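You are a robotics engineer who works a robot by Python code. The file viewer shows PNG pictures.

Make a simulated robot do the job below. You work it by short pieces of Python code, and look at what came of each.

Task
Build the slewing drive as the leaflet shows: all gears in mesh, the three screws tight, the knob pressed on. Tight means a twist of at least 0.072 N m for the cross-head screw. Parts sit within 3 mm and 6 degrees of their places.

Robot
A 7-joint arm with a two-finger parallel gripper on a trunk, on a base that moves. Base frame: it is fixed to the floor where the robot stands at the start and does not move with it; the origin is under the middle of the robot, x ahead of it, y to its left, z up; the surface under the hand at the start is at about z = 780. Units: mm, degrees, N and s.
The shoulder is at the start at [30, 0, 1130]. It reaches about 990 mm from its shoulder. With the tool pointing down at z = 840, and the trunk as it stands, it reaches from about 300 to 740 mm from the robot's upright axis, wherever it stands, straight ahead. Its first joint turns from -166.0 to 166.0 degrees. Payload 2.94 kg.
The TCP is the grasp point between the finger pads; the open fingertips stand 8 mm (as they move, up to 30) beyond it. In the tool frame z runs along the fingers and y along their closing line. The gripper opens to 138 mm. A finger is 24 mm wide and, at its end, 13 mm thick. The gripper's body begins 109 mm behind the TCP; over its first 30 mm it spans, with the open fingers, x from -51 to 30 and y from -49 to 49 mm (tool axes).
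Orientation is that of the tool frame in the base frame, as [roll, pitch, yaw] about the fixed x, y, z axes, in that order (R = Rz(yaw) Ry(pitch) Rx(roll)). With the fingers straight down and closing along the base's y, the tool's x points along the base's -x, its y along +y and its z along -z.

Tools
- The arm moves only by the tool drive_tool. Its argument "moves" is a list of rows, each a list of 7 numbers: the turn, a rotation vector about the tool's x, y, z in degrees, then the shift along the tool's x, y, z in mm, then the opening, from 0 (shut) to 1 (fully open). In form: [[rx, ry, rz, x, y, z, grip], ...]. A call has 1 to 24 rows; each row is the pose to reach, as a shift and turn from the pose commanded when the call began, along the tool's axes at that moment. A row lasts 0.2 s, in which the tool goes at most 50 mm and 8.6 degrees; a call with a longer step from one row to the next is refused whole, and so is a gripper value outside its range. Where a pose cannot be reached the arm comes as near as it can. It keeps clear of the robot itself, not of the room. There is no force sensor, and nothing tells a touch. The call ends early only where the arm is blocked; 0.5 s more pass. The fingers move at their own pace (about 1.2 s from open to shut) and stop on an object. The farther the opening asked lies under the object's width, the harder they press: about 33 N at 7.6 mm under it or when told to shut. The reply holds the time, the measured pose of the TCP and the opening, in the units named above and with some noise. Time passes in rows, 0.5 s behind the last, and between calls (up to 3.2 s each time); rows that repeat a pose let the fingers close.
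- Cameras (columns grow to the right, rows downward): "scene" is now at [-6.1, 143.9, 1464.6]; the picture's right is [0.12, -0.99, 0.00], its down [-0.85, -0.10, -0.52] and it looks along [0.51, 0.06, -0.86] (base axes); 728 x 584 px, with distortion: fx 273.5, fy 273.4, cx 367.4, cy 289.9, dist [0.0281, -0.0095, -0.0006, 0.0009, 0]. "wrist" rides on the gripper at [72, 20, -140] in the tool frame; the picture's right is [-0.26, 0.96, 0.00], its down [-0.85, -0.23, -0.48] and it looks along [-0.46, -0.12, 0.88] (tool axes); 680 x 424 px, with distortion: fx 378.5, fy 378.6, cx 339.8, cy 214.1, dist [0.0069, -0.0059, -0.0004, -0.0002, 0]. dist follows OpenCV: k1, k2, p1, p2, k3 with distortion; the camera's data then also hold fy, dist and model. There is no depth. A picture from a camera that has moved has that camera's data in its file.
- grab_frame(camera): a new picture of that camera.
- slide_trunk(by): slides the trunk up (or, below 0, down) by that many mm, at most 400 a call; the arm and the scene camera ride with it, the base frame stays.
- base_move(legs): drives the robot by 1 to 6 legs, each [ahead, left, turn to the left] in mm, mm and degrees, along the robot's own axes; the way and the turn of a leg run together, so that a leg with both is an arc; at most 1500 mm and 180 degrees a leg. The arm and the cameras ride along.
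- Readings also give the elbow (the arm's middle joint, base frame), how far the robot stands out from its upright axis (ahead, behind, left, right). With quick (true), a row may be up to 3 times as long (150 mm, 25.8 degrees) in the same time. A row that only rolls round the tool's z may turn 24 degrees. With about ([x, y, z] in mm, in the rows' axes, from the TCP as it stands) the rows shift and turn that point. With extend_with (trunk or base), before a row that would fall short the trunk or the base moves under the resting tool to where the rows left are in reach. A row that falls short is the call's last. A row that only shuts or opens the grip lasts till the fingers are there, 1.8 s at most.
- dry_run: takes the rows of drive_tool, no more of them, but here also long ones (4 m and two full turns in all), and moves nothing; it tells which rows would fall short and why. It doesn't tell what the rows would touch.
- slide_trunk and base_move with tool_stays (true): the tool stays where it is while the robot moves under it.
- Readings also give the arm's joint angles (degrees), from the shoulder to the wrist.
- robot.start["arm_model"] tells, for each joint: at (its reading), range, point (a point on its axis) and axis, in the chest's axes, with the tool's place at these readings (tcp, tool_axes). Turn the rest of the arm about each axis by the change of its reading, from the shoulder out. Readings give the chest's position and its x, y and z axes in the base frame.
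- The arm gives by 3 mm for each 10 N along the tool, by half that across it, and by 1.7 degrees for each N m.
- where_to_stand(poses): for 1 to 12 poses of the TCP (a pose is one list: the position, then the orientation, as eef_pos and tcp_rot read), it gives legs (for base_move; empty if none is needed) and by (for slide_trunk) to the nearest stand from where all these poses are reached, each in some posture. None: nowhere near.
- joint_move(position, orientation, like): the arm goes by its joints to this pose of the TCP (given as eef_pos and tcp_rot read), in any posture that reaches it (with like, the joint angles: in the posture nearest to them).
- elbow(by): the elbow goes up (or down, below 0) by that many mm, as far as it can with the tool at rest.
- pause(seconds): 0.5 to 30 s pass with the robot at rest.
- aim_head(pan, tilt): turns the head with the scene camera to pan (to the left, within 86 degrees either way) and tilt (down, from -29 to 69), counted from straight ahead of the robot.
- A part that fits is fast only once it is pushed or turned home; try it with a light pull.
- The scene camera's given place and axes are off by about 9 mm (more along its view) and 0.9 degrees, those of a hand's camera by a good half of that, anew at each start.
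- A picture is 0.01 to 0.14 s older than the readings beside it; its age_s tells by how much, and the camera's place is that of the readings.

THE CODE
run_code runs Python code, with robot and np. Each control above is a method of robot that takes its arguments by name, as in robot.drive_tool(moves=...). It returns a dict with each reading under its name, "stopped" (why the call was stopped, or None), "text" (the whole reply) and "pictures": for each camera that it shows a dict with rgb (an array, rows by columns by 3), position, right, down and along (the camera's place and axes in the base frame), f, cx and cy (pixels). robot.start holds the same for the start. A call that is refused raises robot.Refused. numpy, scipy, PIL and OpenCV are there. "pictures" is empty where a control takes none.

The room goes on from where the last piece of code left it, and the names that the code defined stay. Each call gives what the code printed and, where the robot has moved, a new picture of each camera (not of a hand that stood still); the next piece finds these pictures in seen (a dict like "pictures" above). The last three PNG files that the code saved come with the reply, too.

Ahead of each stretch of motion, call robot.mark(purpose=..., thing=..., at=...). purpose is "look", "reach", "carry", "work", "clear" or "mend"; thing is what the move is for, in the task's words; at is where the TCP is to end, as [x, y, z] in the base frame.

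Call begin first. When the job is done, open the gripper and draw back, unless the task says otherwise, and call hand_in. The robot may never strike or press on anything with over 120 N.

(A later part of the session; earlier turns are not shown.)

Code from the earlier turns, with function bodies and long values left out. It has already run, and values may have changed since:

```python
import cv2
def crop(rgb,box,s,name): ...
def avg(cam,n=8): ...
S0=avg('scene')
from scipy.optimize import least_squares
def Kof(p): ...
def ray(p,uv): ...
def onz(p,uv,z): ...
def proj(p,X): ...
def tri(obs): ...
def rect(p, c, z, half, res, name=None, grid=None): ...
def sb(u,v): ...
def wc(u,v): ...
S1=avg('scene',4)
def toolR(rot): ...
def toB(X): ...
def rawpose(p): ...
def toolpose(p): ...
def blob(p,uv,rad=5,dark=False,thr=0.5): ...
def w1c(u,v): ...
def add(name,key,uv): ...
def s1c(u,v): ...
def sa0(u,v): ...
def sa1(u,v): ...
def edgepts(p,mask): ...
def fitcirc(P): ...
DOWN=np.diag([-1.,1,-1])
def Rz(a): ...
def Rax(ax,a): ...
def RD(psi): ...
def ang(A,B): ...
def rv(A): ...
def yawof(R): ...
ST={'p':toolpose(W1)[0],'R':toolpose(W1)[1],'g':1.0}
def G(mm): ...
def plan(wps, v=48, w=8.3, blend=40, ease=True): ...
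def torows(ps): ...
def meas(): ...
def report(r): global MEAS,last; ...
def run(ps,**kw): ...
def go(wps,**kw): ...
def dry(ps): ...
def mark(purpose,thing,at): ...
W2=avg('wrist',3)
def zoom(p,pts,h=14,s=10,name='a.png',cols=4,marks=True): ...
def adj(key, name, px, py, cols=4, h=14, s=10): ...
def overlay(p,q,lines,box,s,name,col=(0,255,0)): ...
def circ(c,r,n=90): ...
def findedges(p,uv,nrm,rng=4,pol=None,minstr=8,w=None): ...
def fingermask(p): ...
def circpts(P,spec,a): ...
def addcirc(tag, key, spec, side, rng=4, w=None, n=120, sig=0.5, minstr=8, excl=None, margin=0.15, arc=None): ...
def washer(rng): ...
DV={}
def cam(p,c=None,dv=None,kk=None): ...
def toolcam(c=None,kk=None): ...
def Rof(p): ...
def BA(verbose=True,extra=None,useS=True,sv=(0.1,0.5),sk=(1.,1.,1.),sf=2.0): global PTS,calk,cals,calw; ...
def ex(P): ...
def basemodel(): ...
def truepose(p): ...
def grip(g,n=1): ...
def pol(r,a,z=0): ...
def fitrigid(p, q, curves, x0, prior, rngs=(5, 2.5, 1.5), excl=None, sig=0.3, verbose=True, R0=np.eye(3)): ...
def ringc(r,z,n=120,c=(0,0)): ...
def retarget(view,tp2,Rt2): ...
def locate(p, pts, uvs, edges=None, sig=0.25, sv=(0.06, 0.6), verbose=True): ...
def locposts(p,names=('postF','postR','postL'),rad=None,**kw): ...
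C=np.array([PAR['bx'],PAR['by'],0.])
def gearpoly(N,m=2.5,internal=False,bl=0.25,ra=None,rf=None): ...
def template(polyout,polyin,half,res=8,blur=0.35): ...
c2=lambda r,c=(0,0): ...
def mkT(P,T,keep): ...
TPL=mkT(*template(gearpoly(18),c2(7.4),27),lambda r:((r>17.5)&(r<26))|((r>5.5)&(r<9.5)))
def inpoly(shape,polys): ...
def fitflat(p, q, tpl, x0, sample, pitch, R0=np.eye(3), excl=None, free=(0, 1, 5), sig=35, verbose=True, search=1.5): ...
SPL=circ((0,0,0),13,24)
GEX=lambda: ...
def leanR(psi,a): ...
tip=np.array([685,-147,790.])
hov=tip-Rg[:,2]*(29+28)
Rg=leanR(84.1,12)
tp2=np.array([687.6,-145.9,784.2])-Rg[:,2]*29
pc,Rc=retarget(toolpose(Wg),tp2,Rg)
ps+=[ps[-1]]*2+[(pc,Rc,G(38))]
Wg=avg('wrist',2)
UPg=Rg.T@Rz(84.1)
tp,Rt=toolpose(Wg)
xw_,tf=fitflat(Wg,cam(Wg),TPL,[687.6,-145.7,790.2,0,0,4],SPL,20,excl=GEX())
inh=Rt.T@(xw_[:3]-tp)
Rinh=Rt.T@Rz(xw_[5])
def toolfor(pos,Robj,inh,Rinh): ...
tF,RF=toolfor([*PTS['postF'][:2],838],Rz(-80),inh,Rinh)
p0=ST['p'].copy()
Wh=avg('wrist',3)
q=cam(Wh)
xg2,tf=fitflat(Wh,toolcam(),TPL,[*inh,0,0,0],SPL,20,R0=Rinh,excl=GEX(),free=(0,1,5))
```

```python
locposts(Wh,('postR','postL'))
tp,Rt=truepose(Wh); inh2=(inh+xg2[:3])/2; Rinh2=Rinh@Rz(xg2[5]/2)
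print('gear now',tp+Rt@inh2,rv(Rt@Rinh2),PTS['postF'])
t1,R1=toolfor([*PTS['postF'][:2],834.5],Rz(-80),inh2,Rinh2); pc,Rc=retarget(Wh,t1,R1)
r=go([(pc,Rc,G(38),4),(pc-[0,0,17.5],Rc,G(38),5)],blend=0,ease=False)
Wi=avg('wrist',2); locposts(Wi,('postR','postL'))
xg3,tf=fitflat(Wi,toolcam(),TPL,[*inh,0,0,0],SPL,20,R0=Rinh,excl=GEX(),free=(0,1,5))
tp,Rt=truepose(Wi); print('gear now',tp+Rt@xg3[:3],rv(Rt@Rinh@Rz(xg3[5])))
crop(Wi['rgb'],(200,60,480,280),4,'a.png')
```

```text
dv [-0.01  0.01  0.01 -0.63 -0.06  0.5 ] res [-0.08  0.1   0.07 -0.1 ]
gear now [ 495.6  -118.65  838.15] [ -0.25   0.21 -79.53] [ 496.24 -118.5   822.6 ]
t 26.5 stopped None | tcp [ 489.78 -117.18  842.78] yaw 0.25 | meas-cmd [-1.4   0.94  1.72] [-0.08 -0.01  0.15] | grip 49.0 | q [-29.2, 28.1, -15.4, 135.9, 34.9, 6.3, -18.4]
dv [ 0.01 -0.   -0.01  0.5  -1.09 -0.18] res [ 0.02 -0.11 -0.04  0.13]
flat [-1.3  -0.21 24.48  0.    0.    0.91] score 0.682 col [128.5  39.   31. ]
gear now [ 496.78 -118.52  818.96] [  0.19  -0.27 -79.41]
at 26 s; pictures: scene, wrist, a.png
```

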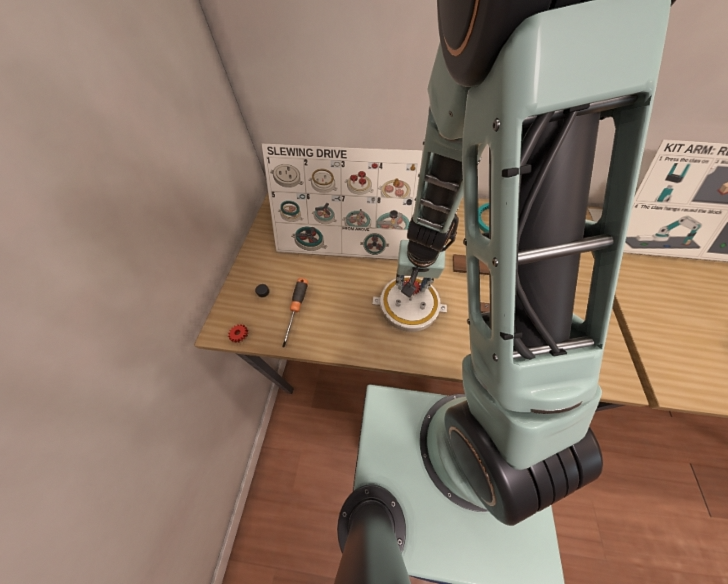

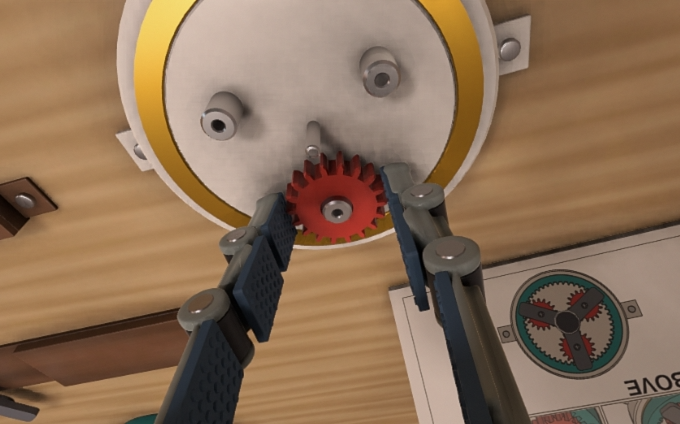

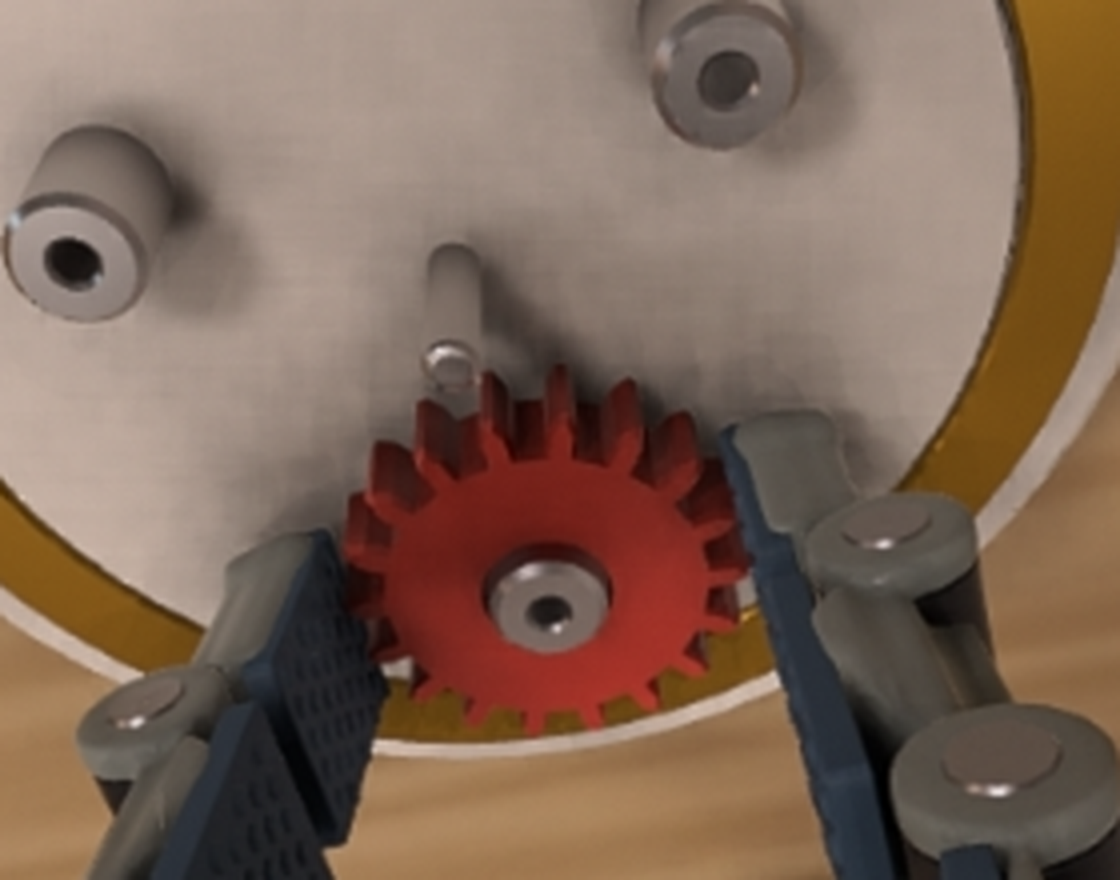

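```python
def chain(*parts):
    # parts: ('hold',n,grip or None) or (waypoints,kwargs); returns rows without moving
    S=dict(ST); out=[]
    for a in parts:
        if a[0]=='hold': out+=[(ST['p'],ST['R'],ST['g'] if a[2] is None else a[2])]*a[1]
        else: out+=plan(a[0],**(a[1] if len(a)>1 else {}))
        ST['p'],ST['R'],ST['g']=out[-1]
    ST.update(S); return out
p0=ST['p'].copy();R0=ST['R'].copy()
mark('clear','planet gear 1',p0+[0,0,40])
gA=np.array([375.8,-363.0,811.0])
ps=chain(([(p0+[0,0,1.5],R0,G(38))],),('hold',1,G(60)),('hold',1,None))
r=run(ps)
mark('reach','planet gear 2',gA)
ps=chain(([(p0+[-4,0,45],R0,G(60),22),(gA+[0,0,62],RD(33.9),G(68)),(gA+[.3,.1,.4],RD(33.9),G(68),20)],dict(blend=22)),('hold',2,None)); dry(ps)
r=run(ps)
Wg=avg('wrist',2)
xw_,tf=fitflat(Wg,cam(Wg),TPL,[*gA[:2],790.2,0,0,-6],SPL,20,excl=GEX())
overlay(Wg,cam(Wg),[tf(gearpoly(18)),tf(c2(7.4)),(tf(np.c_[gearpoly(18),np.full(252,-11)]),(0,0,255))],(250,140,430,290),6,'a.png');
```

```text
t 27.3 stopped None | tcp [ 489.75 -117.18  842.66] yaw 0.27 | meas-cmd [-1.43  0.94  0.1 ] [-0.09  0.01  0.16] | grip 59.5 | q [-29.2, 28.0, -15.5, 135.9, 34.8, 6.3, -18.4]
every row is in reach
t 30.2 stopped None | tcp [ 375.69 -362.48  811.84] yaw 34.06 | meas-cmd [-0.41  0.42  0.44] [0.02 0.14 0.16] | grip 67.7 | q [22.8, 30.7, -9.2, 139.6, 24.1, 11.2, -88.6]
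flat [ 376.66 -362.38  790.2     0.      0.     -6.15] score 0.852 col [165.   53.   43.5]
at 30 s; pictures: scene, wrist, a.png
```

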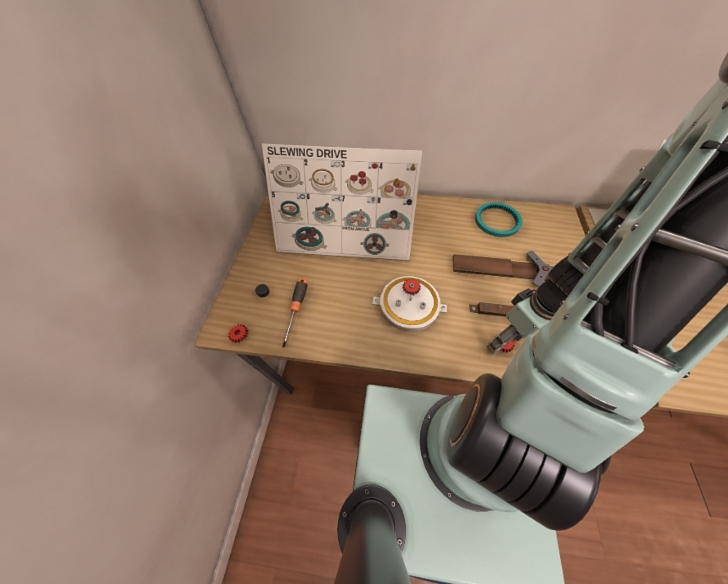

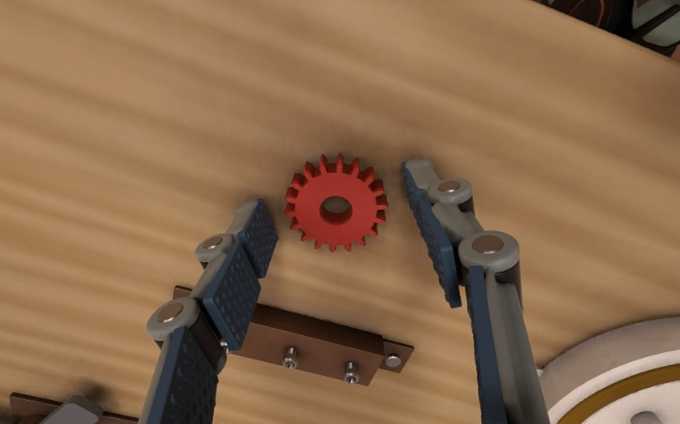

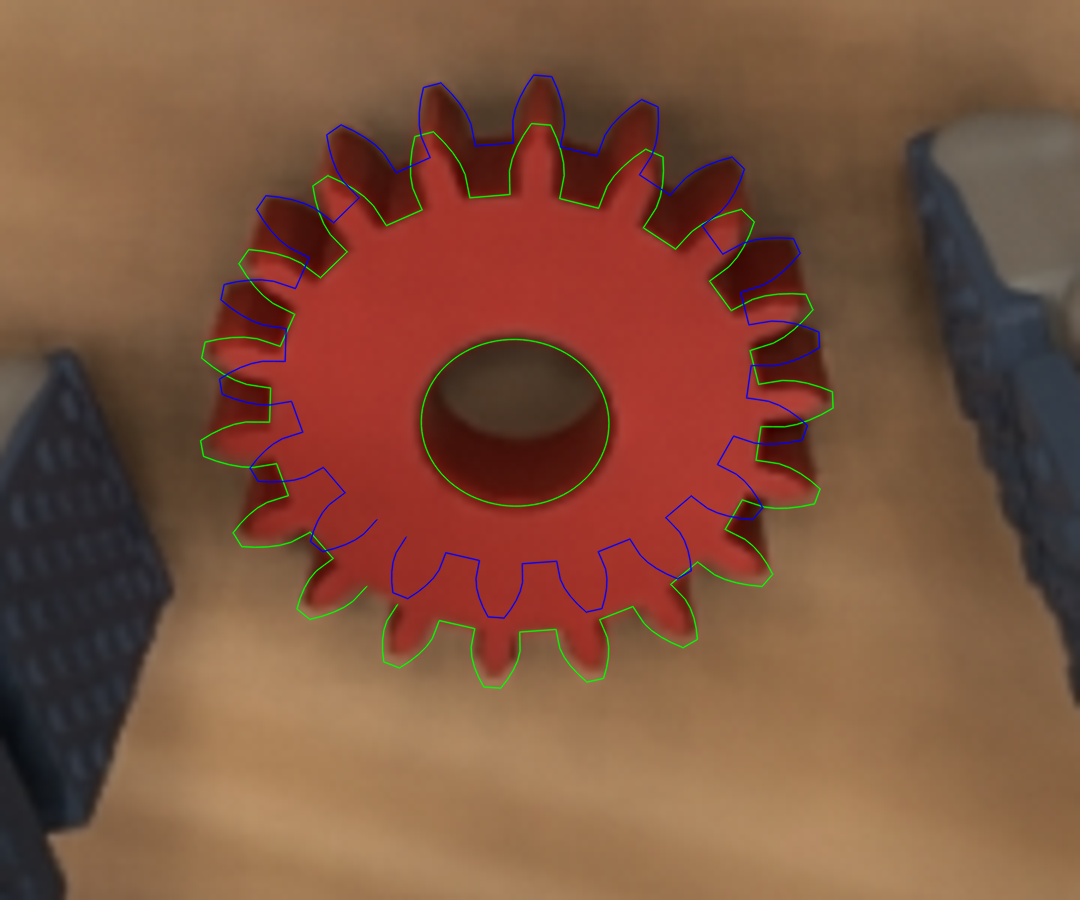

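```python
r=grip(G(38))
Wg=avg('wrist',2); tp,Rt=toolpose(Wg)
xw_,tf=fitflat(Wg,cam(Wg),TPL,[*xw_[:2],790.2,0,0,-6],SPL,20,excl=GEX())
inh=Rt.T@(xw_[:3]-tp); Rinh=Rt.T@Rz(xw_[5]); print(inh)
tF,RF=toolfor([*PTS['postR'][:2],839.5],Rz(20),inh,Rinh); print(tF,yawof(RF))
mark('carry','planet gear 2',tF-[0,0,21])
p0=ST['p'].copy()
r=go([(p0+[0,5,62],ST['R'],G(38),25),(tF+[0,0,18],RF,G(38)),(tF+[.5,.2,.3],RF,G(38),15)],blend=30)
Wh=avg('wrist',3)
xg2,tf=fitflat(Wh,toolcam(),TPL,[*inh,0,0,0],SPL,20,R0=Rinh,excl=GEX(),free=(0,1,5))
overlay(Wh,cam(Wh),basemodel(),(150,100,550,424),3,'a.png');
```

```text
t 31.0 stopped None | tcp [ 375.72 -362.5   811.85] yaw 34.05 | meas-cmd [-0.38  0.4   0.45] [0.01 0.12 0.15] | grip 48.9 | q [22.8, 30.7, -9.1, 139.6, 24.1, 11.1, -88.5]
flat [ 376.61 -362.12  790.2     0.      0.     -6.14] score 0.820 col [156.  49.  40.]
[-0.98 -0.21 21.65]
[ 439.42 -151.65  861.15] 60.19393792515691
t 33.2 stopped None | tcp [ 440.89 -151.89  862.48] yaw 60.14 | meas-cmd [ 0.97 -0.44  1.03] [ 0.03  0.32 -0.05] | grip 48.9 | q [-19.5, 23.5, -11.5, 135.8, 12.0, 22.0, -62.5]
flat [-0.45 -0.01 21.65  0.    0.   -0.15] score 0.775 col [141.67  41.67  32.67]
at 33 s; pictures: scene, wrist, a.png
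```

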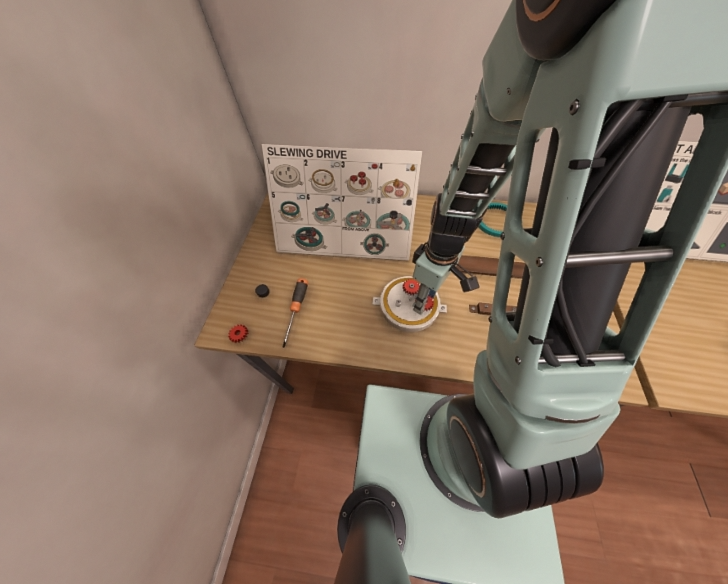

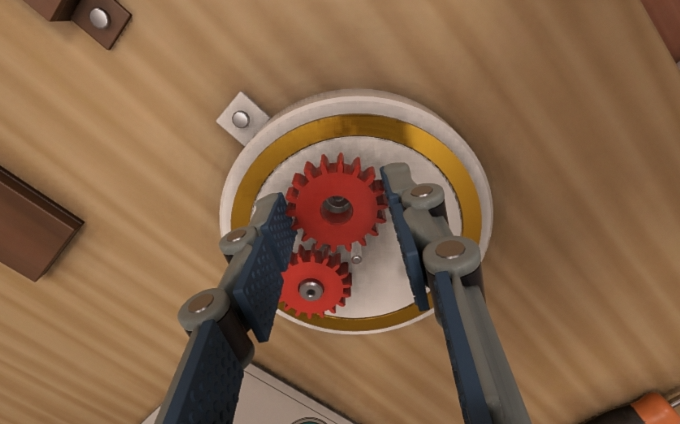

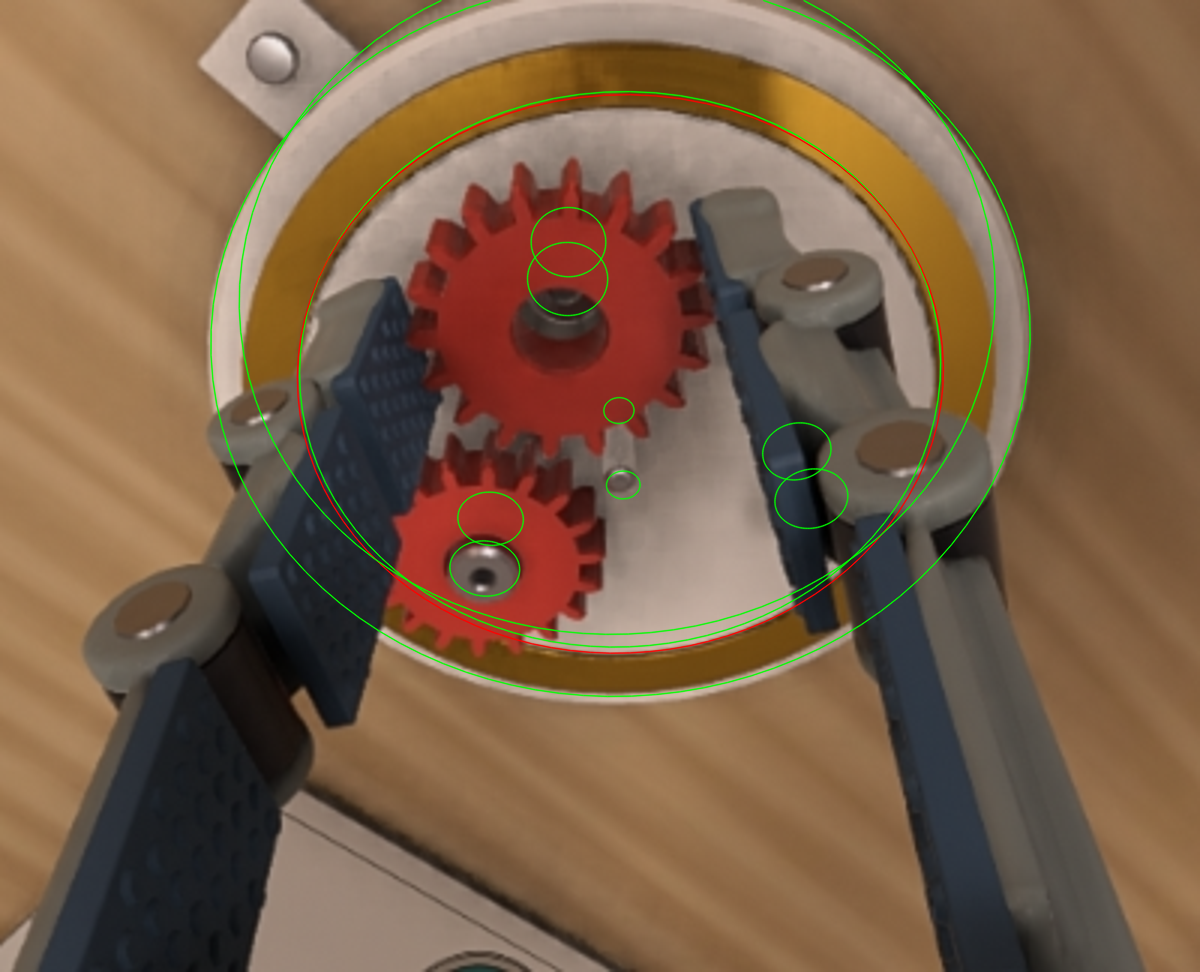

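```python
def polyex(e,excl):
    m=np.ones(len(e),bool)
    for poly in excl or []: m&=np.array([cv2.pointPolygonTest(np.array(poly,np.float32),(float(a),float(b)),False)<0 for a,b in e])
    return m
def locbase(p,posts=(),circles=None,excl=None,sv=(.07,.9),rngs=(4,2,1.5),pts=None,verbose=True,show=None):
    if 'key' not in p: p['key']='V%d'%len(DV); DV[p['key']]=np.zeros(6)
    if circles is None: circles=[(C[0],C[1],81.93,801.2,0,(-.3,-.5,-1)),(458.98,-118.33,73.8,806.2,1,(0,.3,1))]
    d=DV.get(p['key'],np.zeros(6)); svv=np.repeat(sv,3)
    for rng in rngs:
        q=cam(p,dv=d); A=[np.zeros((0,3))];E=[np.zeros((0,2))];Nn=[np.zeros((0,2))]
        for cx,cy,r_,z,side,w in circles:
            X,no=ringc(r_,z,int(max(24,min(120,r_*3))),(cx,cy)); dd=X-q['position']; fac=(no*dd).sum(1)/np.linalg.norm(dd,axis=1)
            m=np.ones(len(X),bool) if side==0 else fac*side>-0.02
            uv=proj(q,X); t=proj(q,X+np.cross([0,0,1],no)*.05)-uv; t/=np.linalg.norm(t,axis=1)[:,None]; nr=np.c_[t[:,1],-t[:,0]]
            nr*=np.sign((nr*(proj(q,X+no*.05)-uv)).sum(1))[:,None]
            e,ok=findedges(p,uv,nr,rng,w=w,minstr=8); m&=ok&polyex(e,excl); A.append(X[m]);E.append(e[m]);Nn.append(nr[m])
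        A=np.vstack(A);E=np.vstack(E);Nn=np.vstack(Nn)
        PP=[PTS[n] for n in posts]+[a for a,b in (pts or [])]
        UV=[blob(p,proj(q,PTS[n]),3.0*q['f']/((PTS[n]-q['position'])@q['along']),True,0.45) for n in posts]+[b for a,b in (pts or [])]
        def f(d):
            q=cam(p,dv=d); o=[d/svv]
            if len(A): o.append(((proj(q,A)-E)*Nn).sum(1)/0.5)
            if PP: o.append(((proj(q,PP).reshape(-1,2)-np.array(UV))/0.25).ravel())
            return np.concatenate(o)
        s=least_squares(f,d,loss='cauchy',f_scale=1.5); d=s.x
    DV[p['key']]=d; rr=f(d)
    if verbose: print('dv',d,'+-',np.sqrt(np.diag(np.linalg.pinv(s.jac.T@s.jac)))[3:],'n',len(A),'med %.2f'%(np.median(abs(rr[6:6+len(A)]))*.5 if len(A) else 0),'pts',rr[6+len(A):]*.25)
GE=GEX()+[[(205,235),(255,215),(262,250),(190,330),(170,310)]]
locbase(Wh,('postF',),excl=GE)
q=cam(Wh)
xF,tf=fitflat(Wh,q,TPL,[*PTS['postF'][:2],818.3,0,0,0],SPL,20,excl=GE+[[(285,150),(390,150),(390,250),(285,248)]],free=(0,1,5))
tp,Rt=truepose(Wh); inh2=(inh+xg2[:3])/2; Rinh2=Rinh@Rz(xg2[5]/2)
print('gear now',tp+Rt@inh2,rv(Rt@Rinh2),PTS['postR'])
overlay(Wh,cam(Wh),basemodel()+[tf(gearpoly(18))],(200,80,510,350),4,'a.png');
```

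```text
dv [ 0.02 -0.03  0.   -1.   -0.53 -1.18] +- [0.1  0.08 0.12] n 138 med 0.11 pts [-0.05  0.04]
flat [ 497.2  -118.27  818.3     0.      0.      0.26] score 0.798 col [175.    51.67  40.67]
gear now [ 440.19 -151.85  839.64] [ 0.09  0.28 19.87] [ 440.05 -150.92  822.65]
at 33 s; pictures: a.png
```

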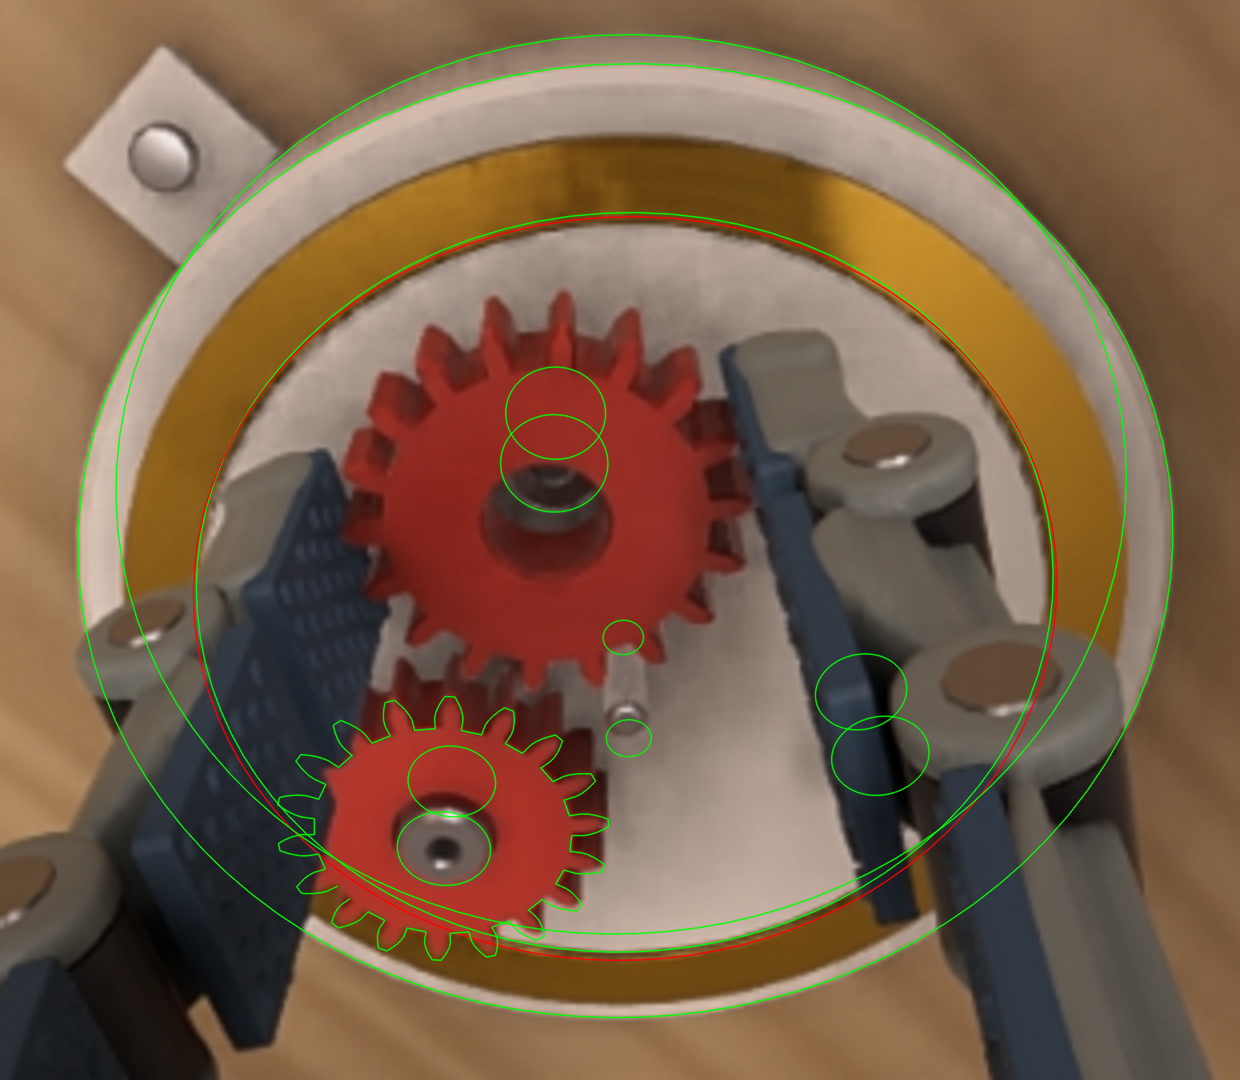

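```python
t1,R1=toolfor([*PTS['postR'][:2],836],Rz(20),inh2,Rinh2); pc,Rc=retarget(Wh,t1,R1)
r=go([(pc,Rc,G(38),4),(pc-[0,0,17.5],Rc,G(38),5)],blend=0,ease=False)
Wi=avg('wrist',2); locbase(Wi,('postF',),excl=GE)
xg3,tf=fitflat(Wi,toolcam(),TPL,[*inh,0,0,0],SPL,20,R0=Rinh,excl=GEX(),free=(0,1,5))
tp,Rt=truepose(Wi); print('gear now',tp+Rt@xg3[:3],rv(Rt@Rinh@Rz(xg3[5])))
crop(Wi['rgb'],(200,100,480,350),4,'a.png')
# third gear from the scene views
for S in (S0,S1):
    q=cam(S); uv=(259.3,377.3) if S is S0 else (238.3,332.8); g0=onz(q,uv,790.2); print(g0)
```

```text
t 34.5 stopped None | tcp [ 439.5  -151.5   839.75] yaw 60.17 | meas-cmd [-0.16 -1.   -0.56] [ 0.06  0.09 -0.14] | grip 48.9 | q [-17.8, 26.8, -9.3, 136.3, 13.5, 17.6, -63.7]
dv [ 0.02 -0.04  0.   -0.48  0.07  0.78] +- [0.08 0.06 0.11] n 136 med 0.18 pts [-0.03  0.08]
flat [-0.61 -0.08 21.65  0.    0.   -0.27] score 0.818 col [135.5  38.   29.5]
gear now [ 439.44 -150.94  818.88] [-0.01 -0.24 19.72]
[309.47 323.27 790.2 ]
[309.99 321.49 790.2 ]
at 35 s; pictures: scene, wrist, a.png
```

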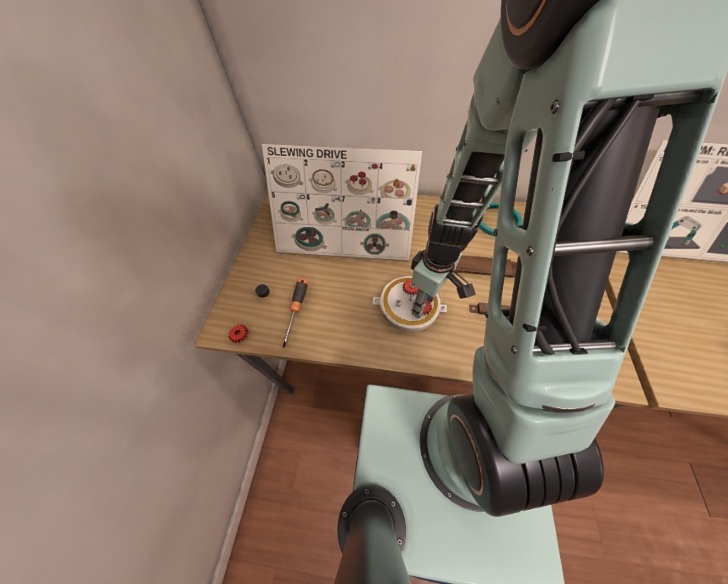

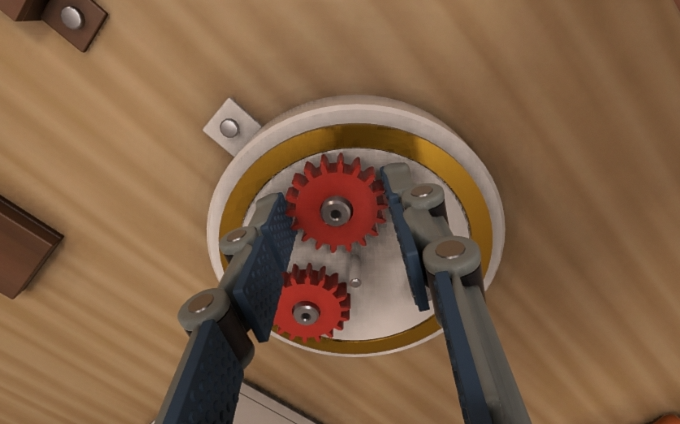

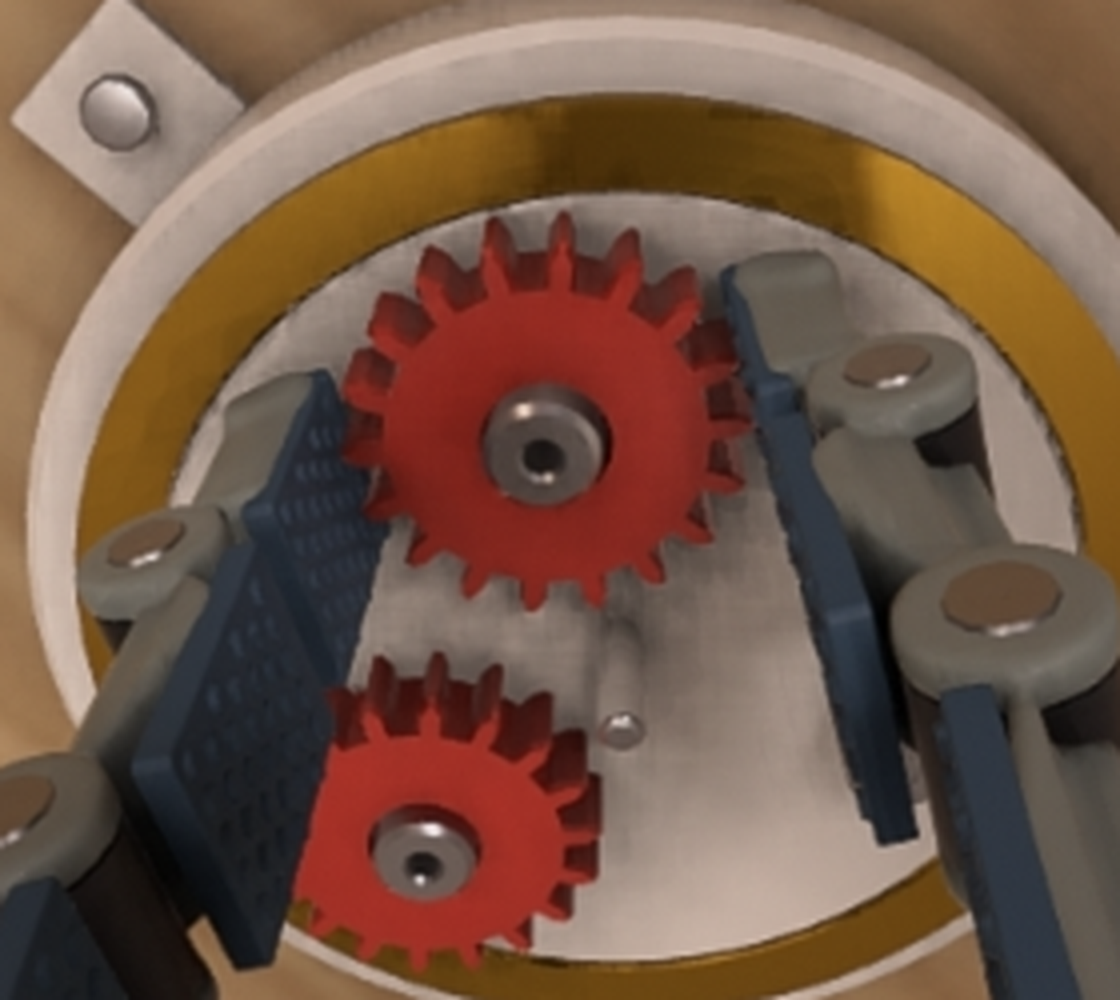

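```python
p0=ST['p'].copy();R0=ST['R'].copy()
gC=np.array([310,322.4,811.0])
ps=chain(('hold',1,G(60)),('hold',1,None),([(p0+[0,0,52],R0,G(60),22),((385,100,900),RD(66),G(70)),(gC+[0,0,55],RD(75),G(72))],dict(blend=30))); dry(ps)
mark('clear','planet gear 2',p0+[0,0,40])
r=run(ps[:2]); mark('reach','planet gear 3',gC); r=run(ps[2:])
Wg=avg('wrist',3); W8=Wg
xw_,tf=fitflat(Wg,cam(Wg),TPL,[*gC[:2],790.2,0,0,0],SPL,20,search=3)
overlay(Wg,cam(Wg),[tf(gearpoly(18)),tf(c2(7.4))],(250,80,430,230),6,'a.png');
```

```text
every row is in reach
t 35.3 stopped None | tcp [ 439.41 -151.46  840.  ] yaw 60.18 | meas-cmd [-0.25 -0.95 -0.31] [ 0.09  0.07 -0.14] | grip 59.5 | q [-17.7, 26.7, -9.3, 136.3, 13.5, 17.6, -63.8]
t 38.5 stopped None | tcp [310.84 322.3  866.7 ] yaw 74.91 | meas-cmd [ 0.84 -0.1   0.7 ] [-0.31  0.24 -0.09] | grip 70.9 | q [-72.9, 46.4, -4.7, 86.9, 4.7, 47.3, -8.6]
flat [313.39 324.   790.2    0.     0.     1.17] score 0.867 col [137.    41.67  34.33]
at 39 s; pictures: scene, wrist, a.png
```

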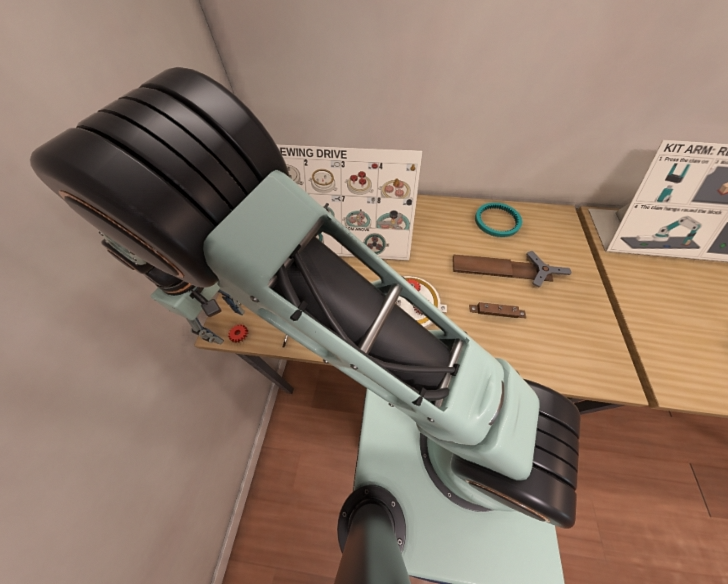

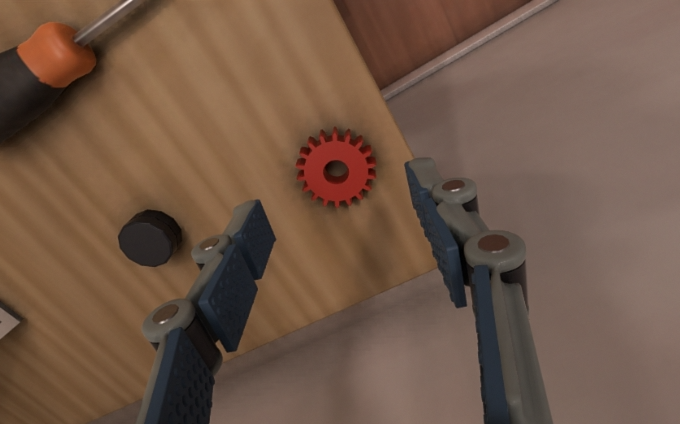

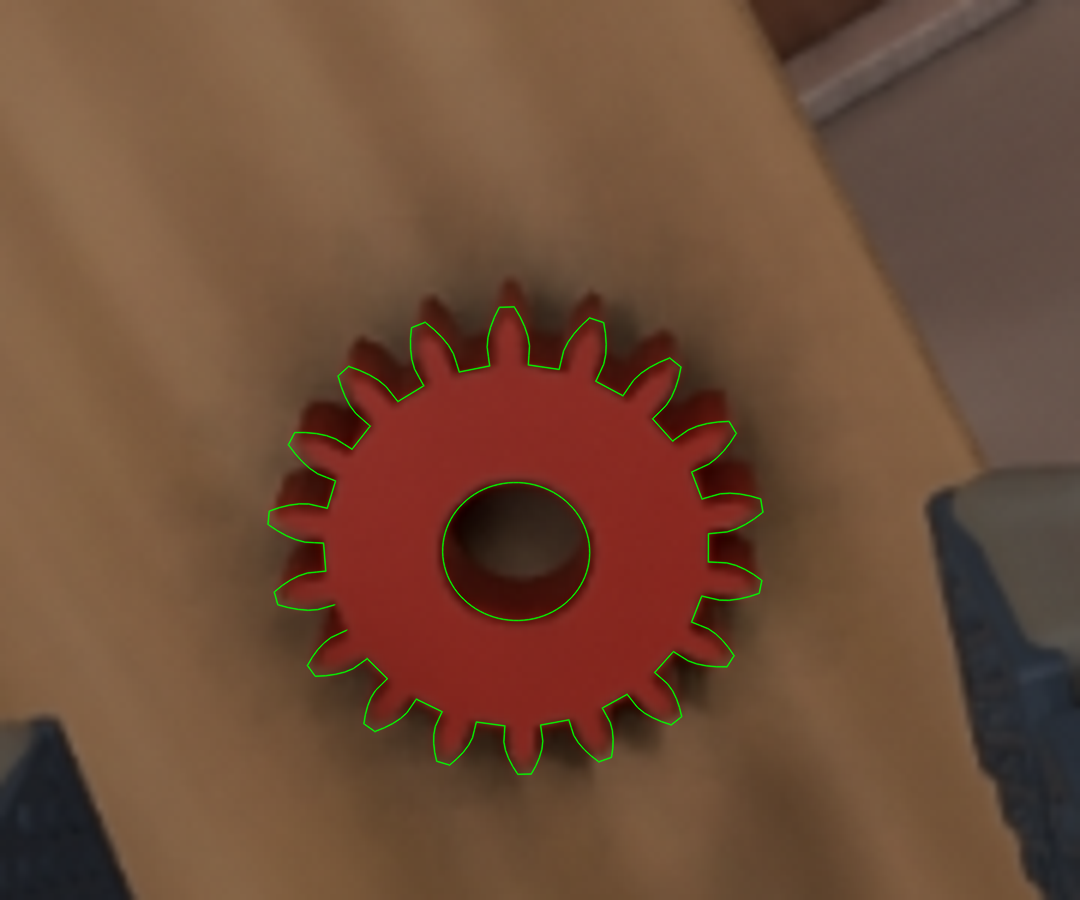

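```python
pc,Rc=retarget(toolpose(Wg),[313.4,324.0,811.3],RD(81.2))
r=run(chain(([(pc,Rc,G(66))],dict(v=22)),('hold',2,None),('hold',1,G(38))))
Wg=avg('wrist',2); W9=Wg; tp,Rt=toolpose(Wg)
xw_,tf=fitflat(Wg,cam(Wg),TPL,[*xw_[:2],790.2,0,0,1],SPL,20,excl=GEX())
inh=Rt.T@(xw_[:3]-tp); Rinh=Rt.T@Rz(xw_[5]); print(inh)
if abs(r['grip_width']-49)<1.5:
    tF,RF=toolfor([*PTS['postL'][:2],839.5],Rz(40),inh,Rinh); print(tF,yawof(RF))
    mark('carry','planet gear 3',tF-[0,0,21])
    p0=ST['p'].copy()
    r=go([(p0+[0,-8,70],ST['R'],G(38),28),(tF+[0,0,22],RF,G(38)),(tF+[.3,.2,0],RF,G(38),15)],blend=35)
    Wh=avg('wrist',3)
    xg2,tf=fitflat(Wh,toolcam(),TPL,[*inh,0,0,0],SPL,20,R0=Rinh,excl=GEX(),free=(0,1,5))
    locbase(Wh,(),excl=GE)
    tp,Rt=truepose(Wh); inh2=(inh+xg2[:3])/2; Rinh2=Rinh@Rz(xg2[5]/2)
    print('gear now',tp+Rt@inh2,rv(Rt@Rinh2),PTS['postL'])
    overlay(Wh,cam(Wh),basemodel(),(150,0,550,300),3,'a.png');
```

```text
t 40.4 stopped None | tcp [313.09 323.68 811.22] yaw 81.08 | meas-cmd [ 0.53 -0.42  0.62] [ 0.23  0.31 -0.2 ] | grip 48.8 | q [-71.6, 51.9, -3.2, 87.0, 4.1, 40.7, -14.7]
flat [313.21 324.44 790.2    0.     0.     1.02] score 0.791 col [112.  32.  25.]
[-0.57 -0.07 21.03]
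[440.39 -86.61 860.52] 120.05776213553963
t 43.7 stopped None | tcp [441.07 -85.7  860.95] yaw 120.03 | meas-cmd [0.38 0.72 0.42] [-0.03  0.19 -0.02] | grip 48.8 | q [-15.3, 24.5, 4.7, 132.8, -3.8, 23.2, -97.2]
flat [-0.06  0.21 21.03  0.    0.   -0.15] score 0.693 col [107.33  30.33  23.33]
dv [-0.01  0.03 -0.   -0.58 -0.78 -0.36] +- [0.12 0.12 0.07] n 122 med 0.10 pts []
gear now [440.03 -86.12 839.56] [ 0.03  0.22 39.9 ] [440.   -85.95 822.63]
at 44 s; pictures: scene, wrist, a.png
```

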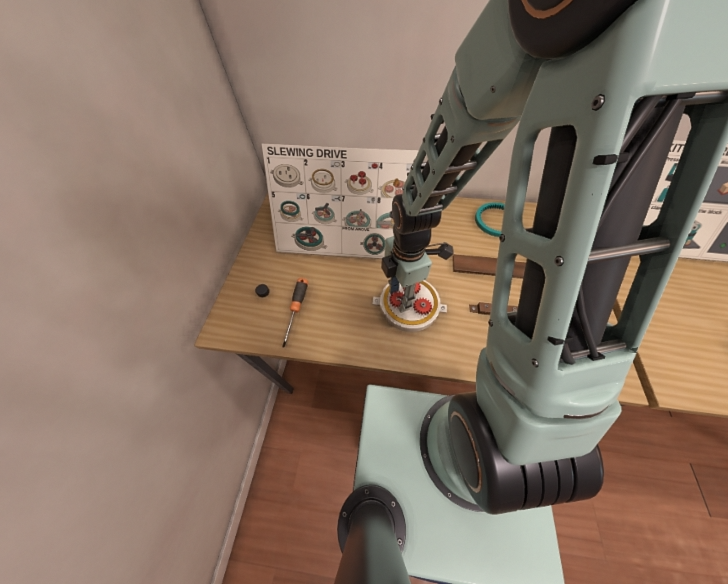

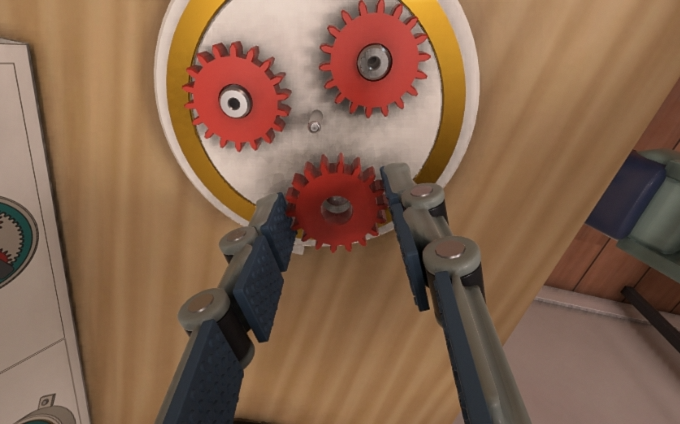

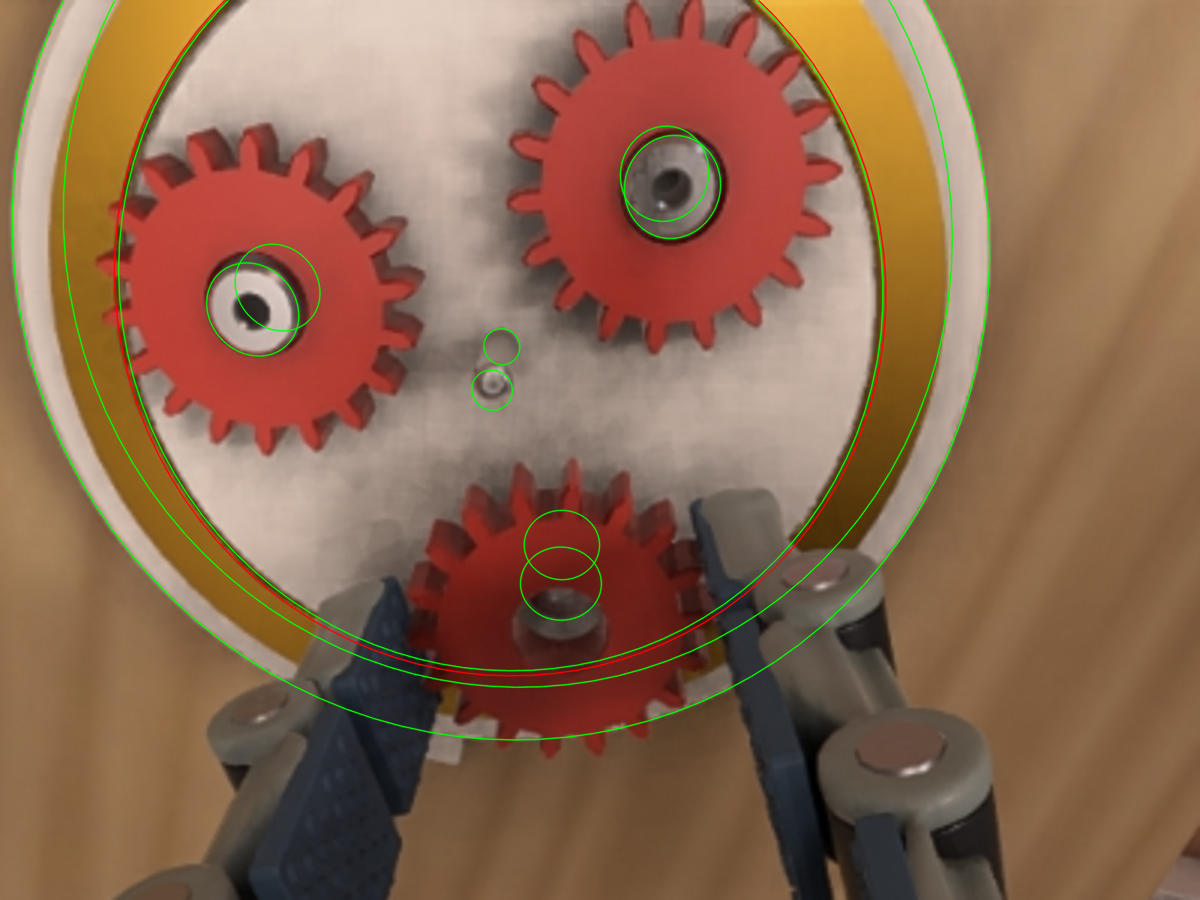

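```python
locbase(Wh,('postF','postR'),excl=GE)
for n in ('postF','postR'): fitflat(Wh,cam(Wh),TPL,[*PTS[n][:2],818.3,0,0,0],SPL,20,free=(0,1,5),search=0)
t1,R1=toolfor([*PTS['postL'][:2],836],Rz(40),inh2,Rinh2); pc,Rc=retarget(Wh,t1,R1)
r=go([(pc,Rc,G(38),4),(pc-[0,0,17.5],Rc,G(38),5)],blend=0,ease=False)
Wi=avg('wrist',2); locbase(Wi,('postF','postR'),excl=GE)
xg3,tf=fitflat(Wi,toolcam(),TPL,[*inh,0,0,0],SPL,20,R0=Rinh,excl=GEX(),free=(0,1,5))
tp,Rt=truepose(Wi); print('gear now',tp+Rt@xg3[:3],rv(Rt@Rinh@Rz(xg3[5])))
crop(Wi['rgb'],(170,10,490,280),4,'a.png')
q=cam(W2)
print('sun top',[onz(q,(346.8,356.6),z) for z in (805,810,815,820)],'gear bottom',onz(q,(345.5,339.5),779))
print('wall',onz(q,[(351,397),(200,230),(0,8)],778.5),'foot',onz(q,[(311.5,236.5),(341,271),(385,355)],780))
crop(W2['rgb'],(300,220,420,424),6,'b.png')
```

```text
dv [-0.02  0.   -0.03 -0.61 -0.76 -0.38] +- [0.1  0.11 0.07] n 122 med 0.11 pts [ 0.25 -0.09  0.03  0.98]
flat [ 496.57 -118.38  818.3     0.      0.     -0.  ] score 0.833 col [184.67  64.67  55.  ]
flat [ 439.39 -150.73  818.3     0.      0.     -0.1 ] score 0.836 col [173.33  66.    57.67]
t 45.1 stopped None | tcp [440.74 -85.63 839.62] yaw 120.08 | meas-cmd [0.13 0.65 0.14] [-0.05 -0.12 -0.11] | grip 48.8 | q [-15.8, 27.8, 4.0, 133.0, -4.6, 19.3, -96.5]
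dv [-0.    0.01 -0.06  0.2  -1.26  0.41] +- [0.09 0.1  0.06] n 135 med 0.11 pts [ 0.08 -0.17  0.67  1.36]
flat [-0.51  0.13 21.03  0.    0.   -0.29] score 0.619 col [108.5  31.5  24.5]
gear now [440.52 -86.37 819.01] [-0.11 -0.29 39.68]
sun top [array([855.96, 187.44, 805.  ]), array([853.17, 178.11, 810.  ]), array([850.37, 168.78, 815.  ]), array([847.58, 159.45, 820.  ])] gear bottom [851.09 173.91 779.  ]
wall [[ 925.52  420.98  778.5 ]
 [ 928.32 -172.61  778.5 ]
 [ 929.13 -451.24  778.5 ]] foot [[ 801.87 -102.34  780.  ]
 [ 790.56  -16.42  780.  ]
 [ 800.32  265.62  780.  ]]
at 45 s; pictures: scene, wrist, a.png, b.png
```

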